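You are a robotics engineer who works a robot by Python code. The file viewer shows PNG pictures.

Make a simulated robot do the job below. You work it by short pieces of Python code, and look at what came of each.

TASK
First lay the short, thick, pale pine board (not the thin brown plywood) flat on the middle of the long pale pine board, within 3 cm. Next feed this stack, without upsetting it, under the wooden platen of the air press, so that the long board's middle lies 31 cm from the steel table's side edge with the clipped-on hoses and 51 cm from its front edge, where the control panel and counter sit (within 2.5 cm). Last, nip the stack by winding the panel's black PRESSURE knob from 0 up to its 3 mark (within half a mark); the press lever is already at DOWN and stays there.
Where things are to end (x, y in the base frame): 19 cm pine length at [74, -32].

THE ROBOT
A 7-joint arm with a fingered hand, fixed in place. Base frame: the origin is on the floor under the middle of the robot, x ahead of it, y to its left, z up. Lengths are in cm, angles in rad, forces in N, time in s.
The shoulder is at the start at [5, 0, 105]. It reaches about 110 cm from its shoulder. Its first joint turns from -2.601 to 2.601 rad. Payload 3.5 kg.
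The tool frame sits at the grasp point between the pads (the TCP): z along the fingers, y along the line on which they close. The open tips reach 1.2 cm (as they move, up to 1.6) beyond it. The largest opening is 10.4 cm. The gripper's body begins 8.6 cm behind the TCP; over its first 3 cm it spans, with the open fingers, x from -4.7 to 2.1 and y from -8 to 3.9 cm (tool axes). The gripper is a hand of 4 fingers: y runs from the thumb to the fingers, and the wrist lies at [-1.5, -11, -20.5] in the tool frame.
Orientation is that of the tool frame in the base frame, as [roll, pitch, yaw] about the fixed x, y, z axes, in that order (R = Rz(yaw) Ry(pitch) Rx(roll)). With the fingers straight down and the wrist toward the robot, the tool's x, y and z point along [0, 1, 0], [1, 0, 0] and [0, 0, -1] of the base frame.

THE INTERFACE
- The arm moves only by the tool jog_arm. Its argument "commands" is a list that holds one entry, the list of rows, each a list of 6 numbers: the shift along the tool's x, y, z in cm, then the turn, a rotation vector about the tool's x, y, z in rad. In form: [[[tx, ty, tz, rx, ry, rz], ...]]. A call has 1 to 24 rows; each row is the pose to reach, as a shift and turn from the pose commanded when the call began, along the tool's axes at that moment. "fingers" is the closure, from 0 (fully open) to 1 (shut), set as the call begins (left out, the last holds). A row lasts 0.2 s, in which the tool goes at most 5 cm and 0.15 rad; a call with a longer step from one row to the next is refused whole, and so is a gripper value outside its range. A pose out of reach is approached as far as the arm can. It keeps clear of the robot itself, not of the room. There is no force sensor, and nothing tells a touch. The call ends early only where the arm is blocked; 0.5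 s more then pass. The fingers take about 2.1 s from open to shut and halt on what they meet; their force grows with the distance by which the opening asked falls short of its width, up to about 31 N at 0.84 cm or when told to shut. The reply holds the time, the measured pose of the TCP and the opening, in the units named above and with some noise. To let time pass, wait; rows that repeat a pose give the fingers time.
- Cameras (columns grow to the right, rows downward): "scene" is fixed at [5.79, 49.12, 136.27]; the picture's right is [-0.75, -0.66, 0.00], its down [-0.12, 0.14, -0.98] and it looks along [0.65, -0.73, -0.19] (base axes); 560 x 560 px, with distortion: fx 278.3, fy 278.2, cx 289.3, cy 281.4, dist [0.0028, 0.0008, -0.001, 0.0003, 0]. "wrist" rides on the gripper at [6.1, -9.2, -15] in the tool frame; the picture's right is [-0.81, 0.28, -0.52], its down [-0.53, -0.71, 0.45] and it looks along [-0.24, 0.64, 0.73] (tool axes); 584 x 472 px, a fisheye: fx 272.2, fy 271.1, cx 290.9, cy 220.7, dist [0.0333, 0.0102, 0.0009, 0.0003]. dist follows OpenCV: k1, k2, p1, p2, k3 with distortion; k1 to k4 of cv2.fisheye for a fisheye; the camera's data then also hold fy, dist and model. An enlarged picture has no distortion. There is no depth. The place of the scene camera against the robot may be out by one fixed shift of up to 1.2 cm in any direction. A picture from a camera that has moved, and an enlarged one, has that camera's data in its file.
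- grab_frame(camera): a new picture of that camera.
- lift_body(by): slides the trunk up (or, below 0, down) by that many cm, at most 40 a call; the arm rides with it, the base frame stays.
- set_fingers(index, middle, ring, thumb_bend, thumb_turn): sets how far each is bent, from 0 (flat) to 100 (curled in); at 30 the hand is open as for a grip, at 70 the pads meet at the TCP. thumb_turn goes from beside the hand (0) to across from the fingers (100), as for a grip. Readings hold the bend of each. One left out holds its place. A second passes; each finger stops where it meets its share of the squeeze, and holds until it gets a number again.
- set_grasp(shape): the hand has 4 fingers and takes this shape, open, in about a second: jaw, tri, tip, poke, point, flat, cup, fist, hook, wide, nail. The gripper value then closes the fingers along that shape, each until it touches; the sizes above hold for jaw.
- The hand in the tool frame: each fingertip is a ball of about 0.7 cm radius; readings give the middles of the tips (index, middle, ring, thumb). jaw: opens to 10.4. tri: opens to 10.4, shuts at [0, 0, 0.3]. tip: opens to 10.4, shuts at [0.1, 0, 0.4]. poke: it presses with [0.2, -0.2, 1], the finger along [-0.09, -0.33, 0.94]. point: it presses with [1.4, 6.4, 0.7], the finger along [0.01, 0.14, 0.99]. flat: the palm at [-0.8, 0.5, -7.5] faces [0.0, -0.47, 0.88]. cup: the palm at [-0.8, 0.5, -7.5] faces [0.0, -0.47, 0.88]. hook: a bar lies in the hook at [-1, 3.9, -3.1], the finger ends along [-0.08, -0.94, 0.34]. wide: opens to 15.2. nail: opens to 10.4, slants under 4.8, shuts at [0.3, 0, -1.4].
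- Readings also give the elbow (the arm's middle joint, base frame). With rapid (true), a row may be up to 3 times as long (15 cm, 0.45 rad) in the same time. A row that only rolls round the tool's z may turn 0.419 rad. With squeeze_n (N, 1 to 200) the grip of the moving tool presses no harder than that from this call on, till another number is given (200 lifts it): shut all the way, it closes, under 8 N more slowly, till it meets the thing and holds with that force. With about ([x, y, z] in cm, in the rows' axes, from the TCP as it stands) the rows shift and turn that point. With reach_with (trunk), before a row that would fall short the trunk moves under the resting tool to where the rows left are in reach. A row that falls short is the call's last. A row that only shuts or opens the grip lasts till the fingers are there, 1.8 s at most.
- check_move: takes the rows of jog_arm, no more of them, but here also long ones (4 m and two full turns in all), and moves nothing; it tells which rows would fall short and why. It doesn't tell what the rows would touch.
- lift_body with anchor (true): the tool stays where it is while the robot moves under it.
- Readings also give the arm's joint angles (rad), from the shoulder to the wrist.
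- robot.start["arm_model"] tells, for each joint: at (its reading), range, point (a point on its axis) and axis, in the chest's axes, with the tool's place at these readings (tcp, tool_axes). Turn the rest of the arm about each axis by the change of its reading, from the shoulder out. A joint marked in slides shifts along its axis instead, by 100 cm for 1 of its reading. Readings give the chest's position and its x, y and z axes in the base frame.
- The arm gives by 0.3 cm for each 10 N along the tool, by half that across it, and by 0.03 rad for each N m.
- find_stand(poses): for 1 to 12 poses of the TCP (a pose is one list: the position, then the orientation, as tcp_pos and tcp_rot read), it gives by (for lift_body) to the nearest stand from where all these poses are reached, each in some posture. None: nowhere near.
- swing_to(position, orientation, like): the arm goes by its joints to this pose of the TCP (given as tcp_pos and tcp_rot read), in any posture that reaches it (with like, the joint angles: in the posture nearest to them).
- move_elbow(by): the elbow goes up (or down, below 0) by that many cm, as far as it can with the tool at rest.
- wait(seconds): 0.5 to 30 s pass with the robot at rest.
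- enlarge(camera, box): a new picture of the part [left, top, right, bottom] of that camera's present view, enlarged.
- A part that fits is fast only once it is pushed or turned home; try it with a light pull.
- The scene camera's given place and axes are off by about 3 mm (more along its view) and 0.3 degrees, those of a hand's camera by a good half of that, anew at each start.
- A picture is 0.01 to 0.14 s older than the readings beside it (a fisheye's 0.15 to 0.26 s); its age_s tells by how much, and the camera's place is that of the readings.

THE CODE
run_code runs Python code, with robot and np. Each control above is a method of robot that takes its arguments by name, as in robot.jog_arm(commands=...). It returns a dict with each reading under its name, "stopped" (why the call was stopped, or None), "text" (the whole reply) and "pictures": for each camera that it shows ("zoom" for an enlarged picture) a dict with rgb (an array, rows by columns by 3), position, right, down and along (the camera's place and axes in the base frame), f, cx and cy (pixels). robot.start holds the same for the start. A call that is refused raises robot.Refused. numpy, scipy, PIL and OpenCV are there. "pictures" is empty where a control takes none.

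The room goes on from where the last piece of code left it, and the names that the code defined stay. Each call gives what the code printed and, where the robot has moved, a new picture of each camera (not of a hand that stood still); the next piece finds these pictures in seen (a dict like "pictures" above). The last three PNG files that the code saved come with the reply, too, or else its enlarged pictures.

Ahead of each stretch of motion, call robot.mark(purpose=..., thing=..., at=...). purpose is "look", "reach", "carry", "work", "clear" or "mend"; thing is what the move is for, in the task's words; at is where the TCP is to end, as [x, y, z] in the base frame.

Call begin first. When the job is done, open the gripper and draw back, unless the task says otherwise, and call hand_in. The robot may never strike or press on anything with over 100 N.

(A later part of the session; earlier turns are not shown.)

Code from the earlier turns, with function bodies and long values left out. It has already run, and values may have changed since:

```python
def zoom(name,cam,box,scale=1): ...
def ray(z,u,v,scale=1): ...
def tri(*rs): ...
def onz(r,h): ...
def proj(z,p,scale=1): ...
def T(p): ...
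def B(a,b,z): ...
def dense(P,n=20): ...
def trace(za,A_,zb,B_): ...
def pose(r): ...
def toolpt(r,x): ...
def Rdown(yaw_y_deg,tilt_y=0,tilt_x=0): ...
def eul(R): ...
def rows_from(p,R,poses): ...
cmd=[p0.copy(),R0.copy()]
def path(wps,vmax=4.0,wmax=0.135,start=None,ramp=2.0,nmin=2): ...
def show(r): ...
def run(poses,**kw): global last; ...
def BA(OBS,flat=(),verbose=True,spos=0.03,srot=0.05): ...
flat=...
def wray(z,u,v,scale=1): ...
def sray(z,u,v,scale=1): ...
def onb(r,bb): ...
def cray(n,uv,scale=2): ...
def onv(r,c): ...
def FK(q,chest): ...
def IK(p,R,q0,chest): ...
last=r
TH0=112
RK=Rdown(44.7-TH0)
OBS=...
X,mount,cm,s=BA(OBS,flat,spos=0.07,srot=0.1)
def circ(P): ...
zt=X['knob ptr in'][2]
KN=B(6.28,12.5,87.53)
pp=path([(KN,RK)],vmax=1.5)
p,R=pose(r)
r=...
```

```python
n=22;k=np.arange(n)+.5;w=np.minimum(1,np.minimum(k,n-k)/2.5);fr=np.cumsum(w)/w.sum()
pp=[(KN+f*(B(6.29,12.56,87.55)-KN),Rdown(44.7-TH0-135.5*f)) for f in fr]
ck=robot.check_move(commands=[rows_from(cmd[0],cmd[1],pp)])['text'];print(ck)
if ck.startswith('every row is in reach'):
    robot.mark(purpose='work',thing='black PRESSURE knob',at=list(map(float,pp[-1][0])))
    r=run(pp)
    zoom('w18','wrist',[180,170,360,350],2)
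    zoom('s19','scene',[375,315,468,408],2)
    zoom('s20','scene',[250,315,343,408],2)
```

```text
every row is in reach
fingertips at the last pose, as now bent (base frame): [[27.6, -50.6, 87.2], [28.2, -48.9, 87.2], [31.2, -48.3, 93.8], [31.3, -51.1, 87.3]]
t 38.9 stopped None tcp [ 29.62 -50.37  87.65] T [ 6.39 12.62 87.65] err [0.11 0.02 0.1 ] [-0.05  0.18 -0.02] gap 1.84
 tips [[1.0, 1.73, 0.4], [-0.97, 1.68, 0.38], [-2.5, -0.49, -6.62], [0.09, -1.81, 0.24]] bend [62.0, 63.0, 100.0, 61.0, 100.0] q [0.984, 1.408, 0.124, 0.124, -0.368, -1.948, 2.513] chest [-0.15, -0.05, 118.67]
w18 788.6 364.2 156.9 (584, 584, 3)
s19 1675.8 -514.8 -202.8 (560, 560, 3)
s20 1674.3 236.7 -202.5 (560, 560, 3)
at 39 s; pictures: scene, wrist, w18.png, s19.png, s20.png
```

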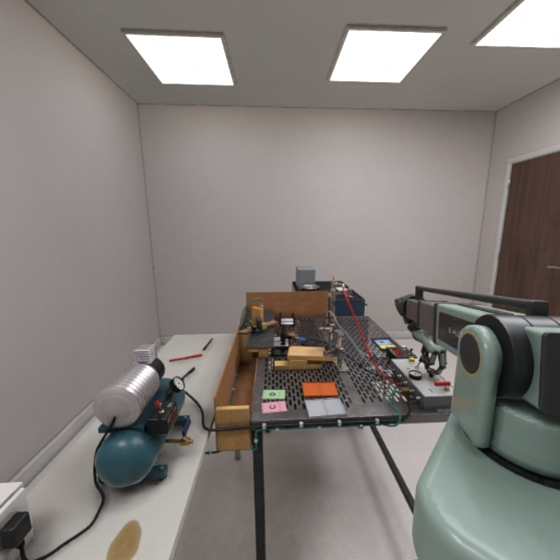

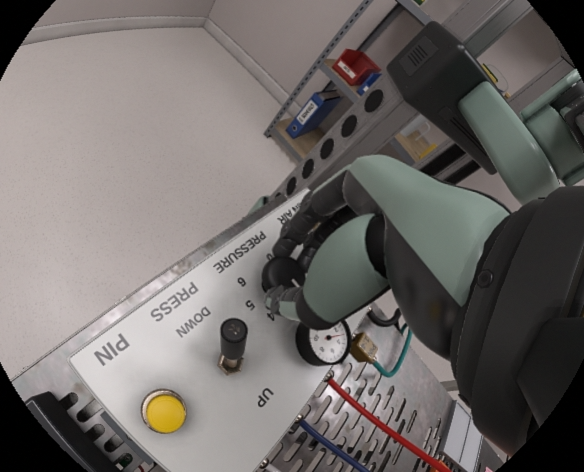

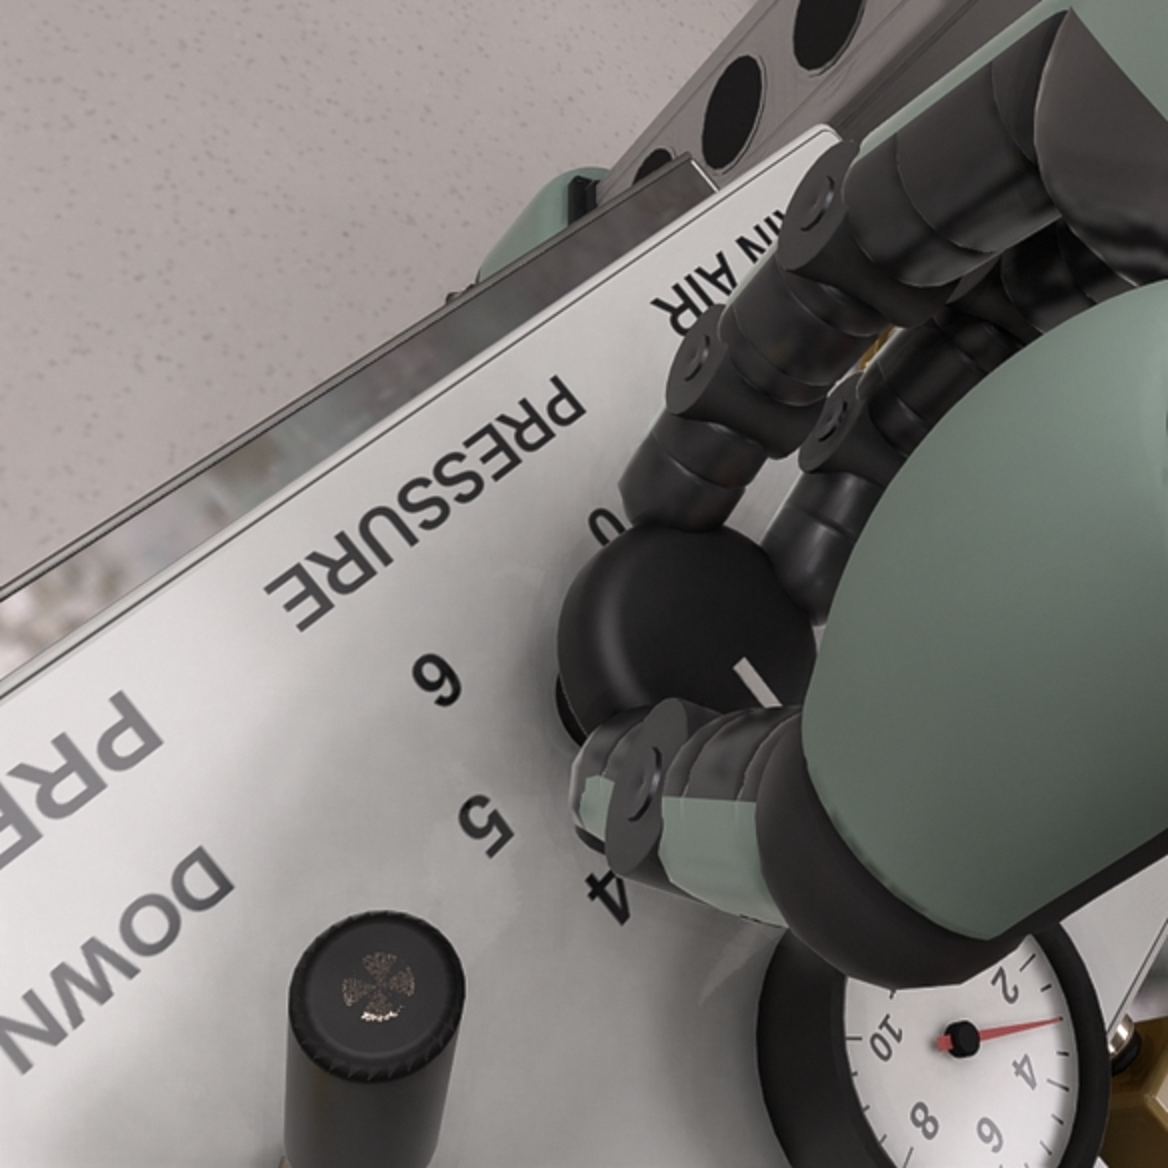

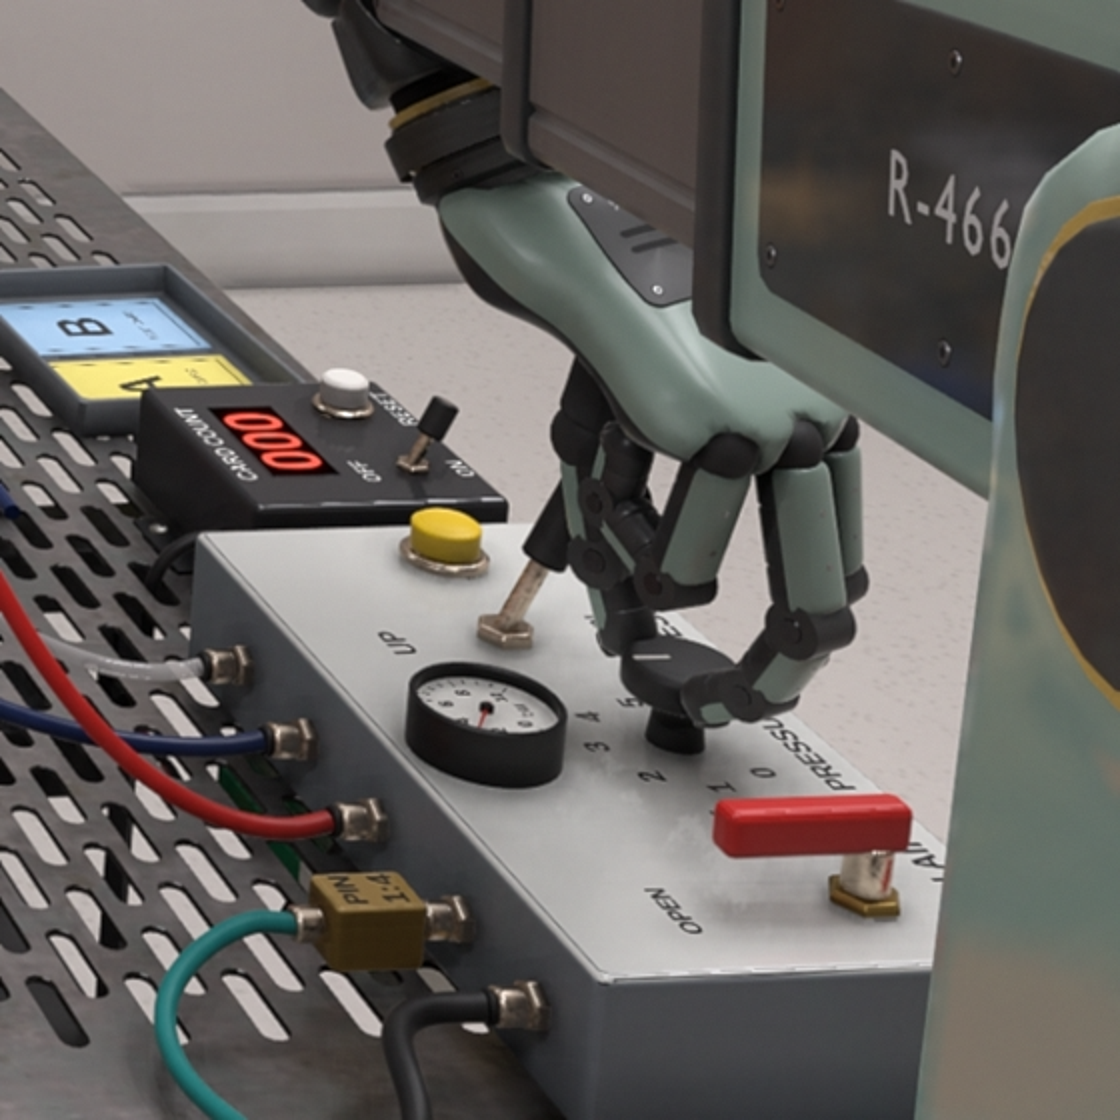

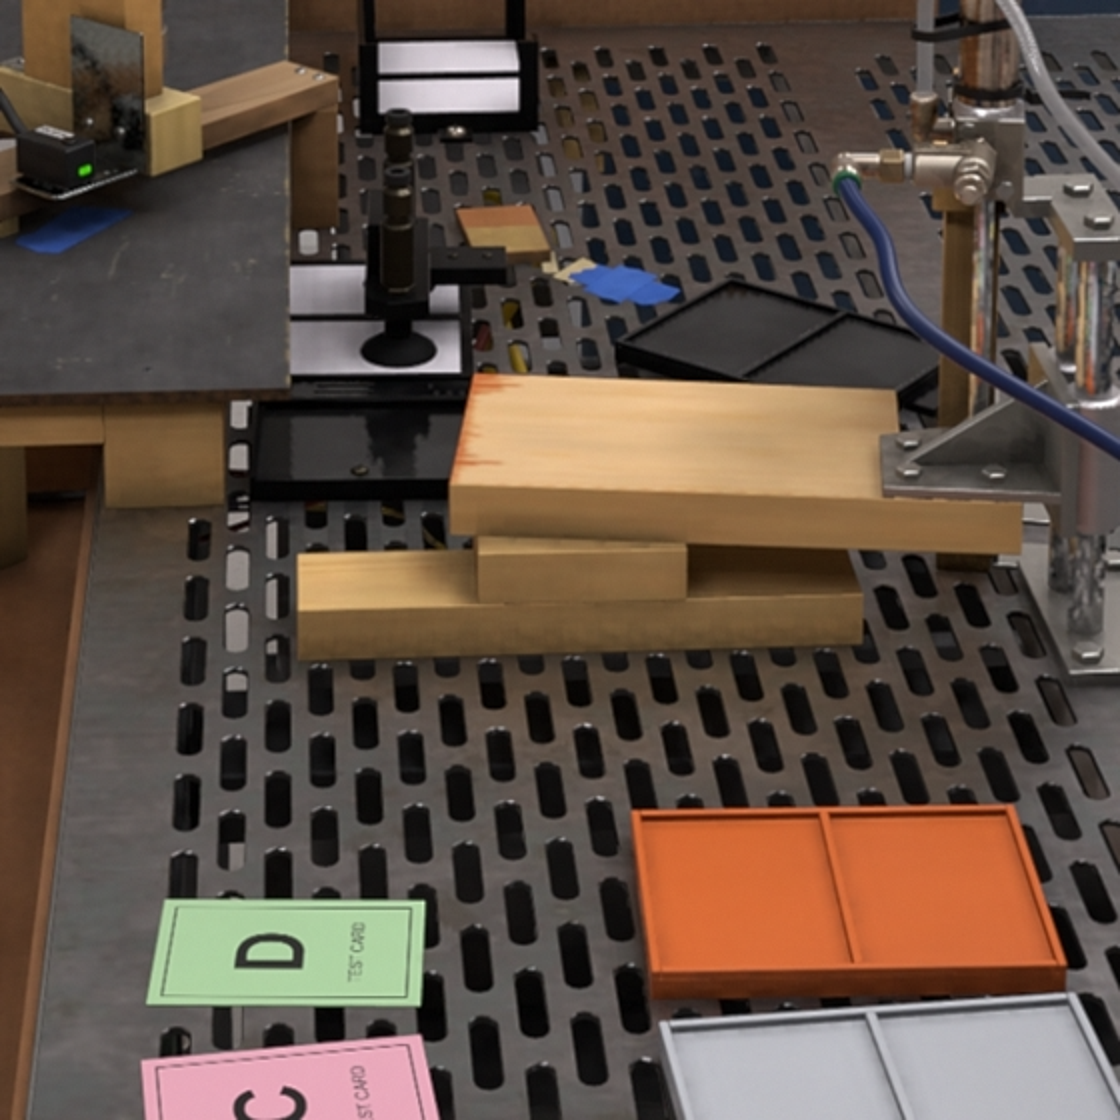

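```python
yE=44.7-TH0-135.5
up=path([(B(6.3,12.56,91.3),Rdown(yE,0,3)),(B(6.6,11.5,102),Rdown(yE+12,0,14))],vmax=2.2)
q=np.array(last['joint angles'])
for p,Q in up:
    q=IK(p,Q,q,np.array([0,0,118.9]));print(T(p),q[5])
ck=robot.check_move(commands=[rows_from(cmd[0],cmd[1],up)])['text'];print(ck)
if ck.startswith('every row is in reach'):
    robot.mark(purpose='clear',thing='black PRESSURE knob',at=list(map(float,up[-1][0])))
    r=run([(cmd[0].copy(),cmd[1].copy())],fingers=0.56)
    i=next(i for i,(p,Q) in enumerate(up) if p[2]>91.8)+1
    r=run(up[:i])
    r=run(up[i:],fingers=0.0)
    zoom('w19','wrist',[170,190,350,370],2)
    zoom('s21','scene',[375,315,468,408],2)
    zoom('s22','scene',[250,315,343,408],2)
```

```text
[ 6.29 12.56 88.07] -1.939942920365421
[ 6.29 12.56 89.62] -1.9470057959991764
[ 6.3  12.56 91.7 ] -1.9538812542904134
[ 6.33 12.49 93.77] -1.9535869823109775
[ 6.37 12.34 95.84] -1.9480434872573305
[ 6.43 12.12 97.9 ] -1.9401241084835434
[ 6.51 11.83 99.95] -1.9327569097349564
[  6.58  11.59 101.49] -1.929358202281104
[  6.6  11.5 102. ] -1.9288680407311363
every row is in reach
fingertips at the last pose, as now bent (base frame): [[27.4, -50.1, 101.3], [27.7, -48.1, 101.3], [28.4, -46.7, 108.6], [30.9, -49.8, 102.2]]
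t 40.4 stopped None tcp [ 29.57 -50.34  87.51] T [ 6.37 12.57 87.51] err [ 0.06  0.05 -0.04] [ 0.01  0.03 -0.02] gap 4.51
 tips [[0.85, 3.01, 0.39], [-0.96, 3.01, 0.3], [-2.49, -0.72, -5.55], [0.0, -3.04, 0.36]] bend [52.0, 52.0, 96.0, 52.0, 100.0] q [0.984, 1.408, 0.124, 0.124, -0.365, -1.946, 2.513] chest [-0.13, -0.04, 118.67]
t 41.9 stopped None tcp [ 29.64 -50.32  93.97] T [ 6.44 12.6  93.97] err [ 0.16 -0.    0.2 ] [ 0.   -0.14 -0.13] gap 4.57
 tips [[0.85, 3.01, 0.39], [-0.96, 3.01, 0.3], [-2.41, -0.72, -5.55], [0.0, -3.04, 0.36]] bend [52.0, 52.0, 95.0, 52.0, 100.0] q [0.997, 1.517, 0.11, 0.11, -0.337, -1.962, 2.461] chest [-0.13, -0.03, 118.67]
t 43.4 stopped None tcp [ 29.15 -49.22 102.1 ] T [  6.86  11.48 102.1 ] err [0.17 0.2  0.1 ] [-0.07  0.23 -0.1 ] gap 10.04
 tips [[0.76, 5.49, 0.43], [-0.89, 5.88, 0.37], [-2.41, -0.72, -5.55], [0.08, -6.04, 0.11]] bend [32.0, 30.0, 95.0, 17.0, 94.0] q [1.018, 1.676, 0.089, 0.089, -0.318, -1.939, 2.239] chest [-0.13, -0.03, 118.67]
w19 759.2 398.2 91.6 (584, 584, 3)
s21 1675.8 -514.8 -202.8 (560, 560, 3)
s22 1674.3 236.7 -202.5 (560, 560, 3)
at 43 s; pictures: scene, wrist, w19.png, s21.png, s22.png
```

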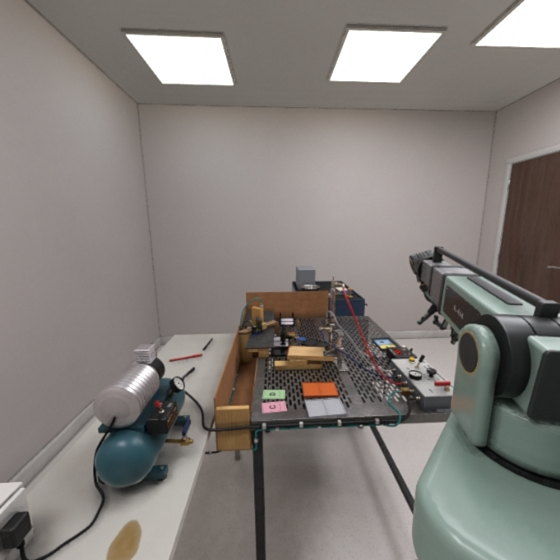

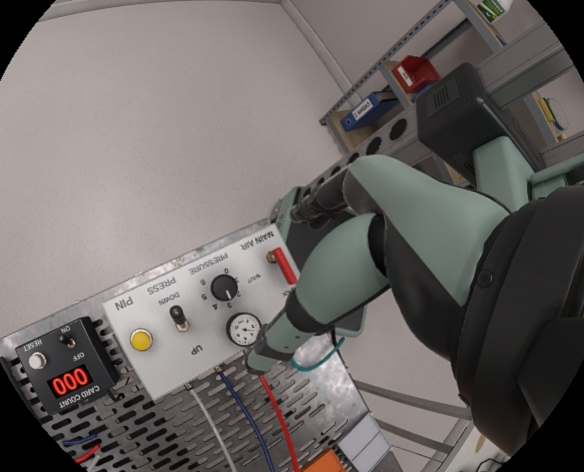

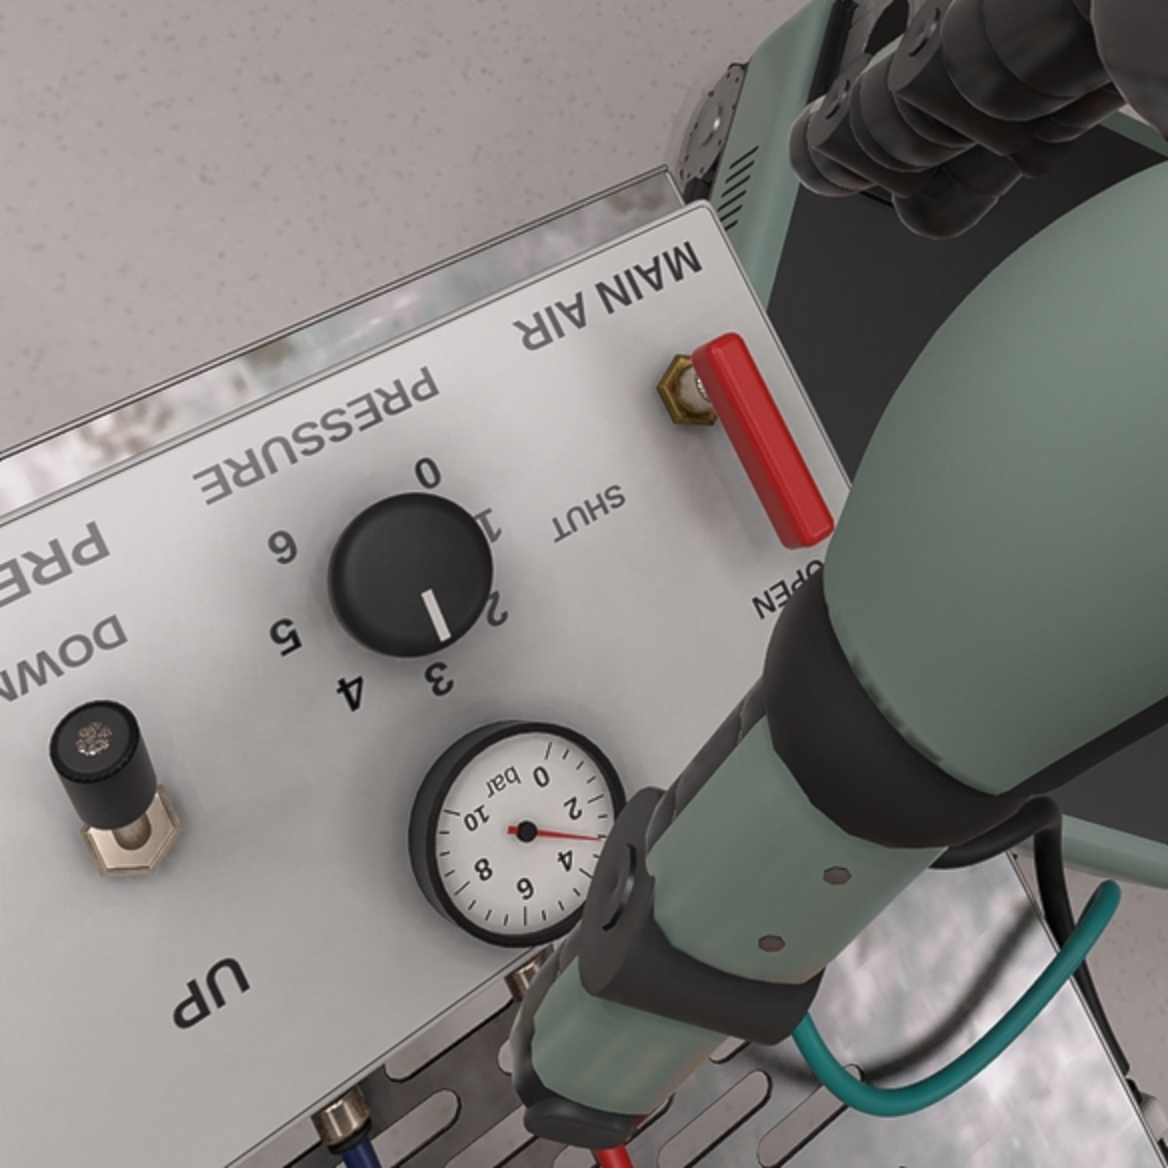

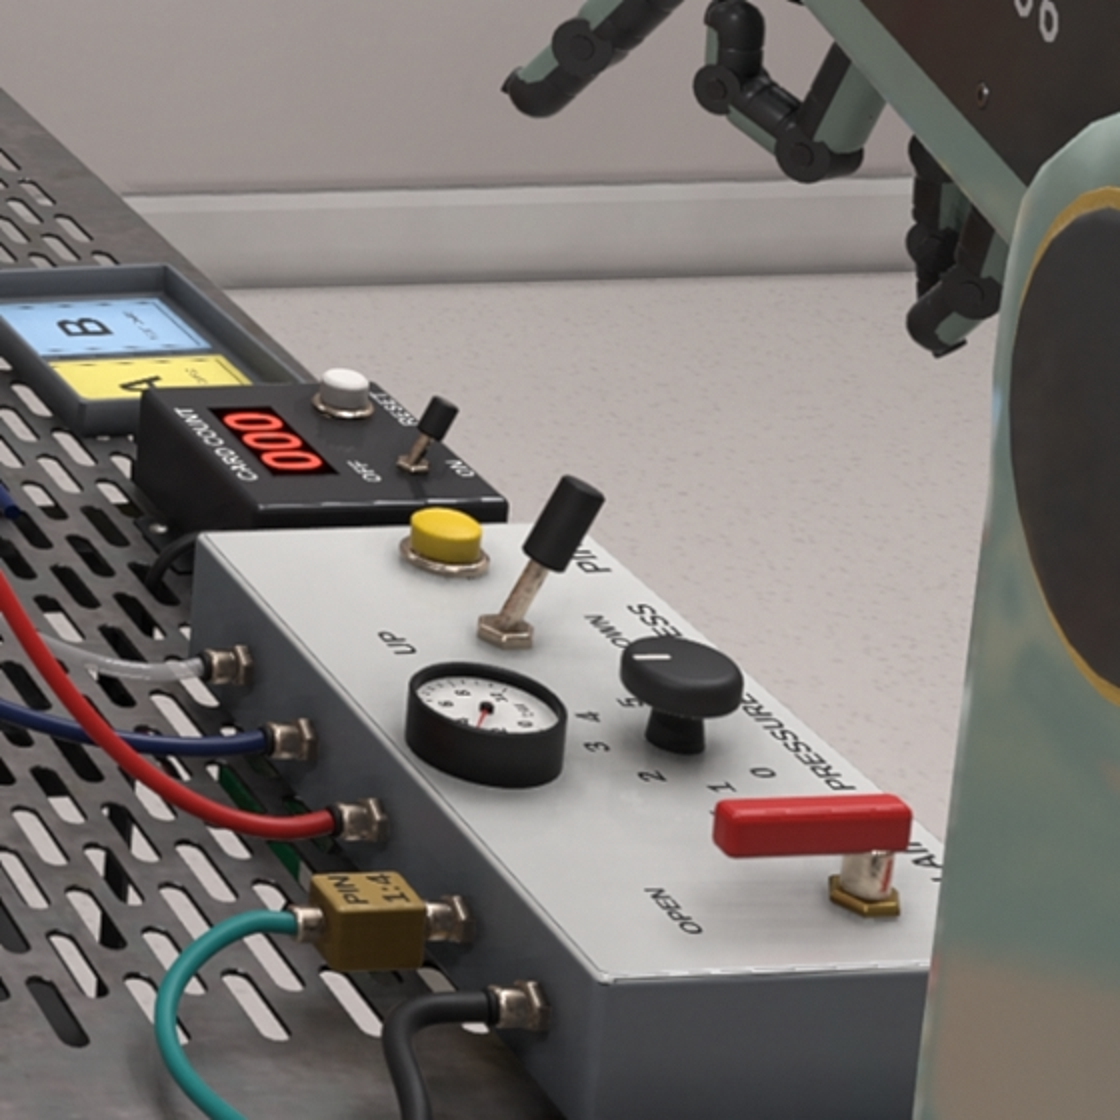

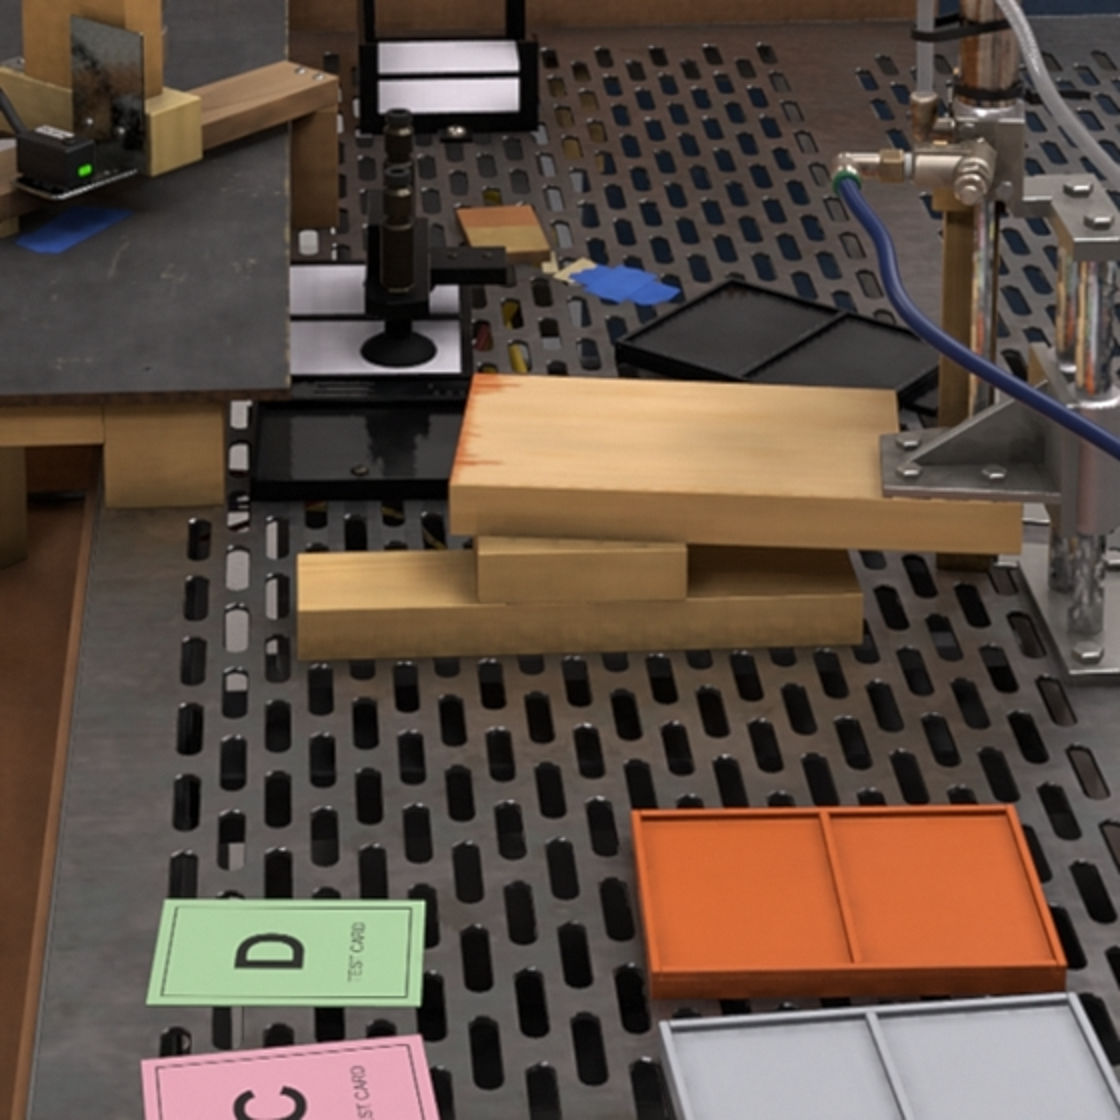

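Request:
hand_in()

```text
Handed in.
```

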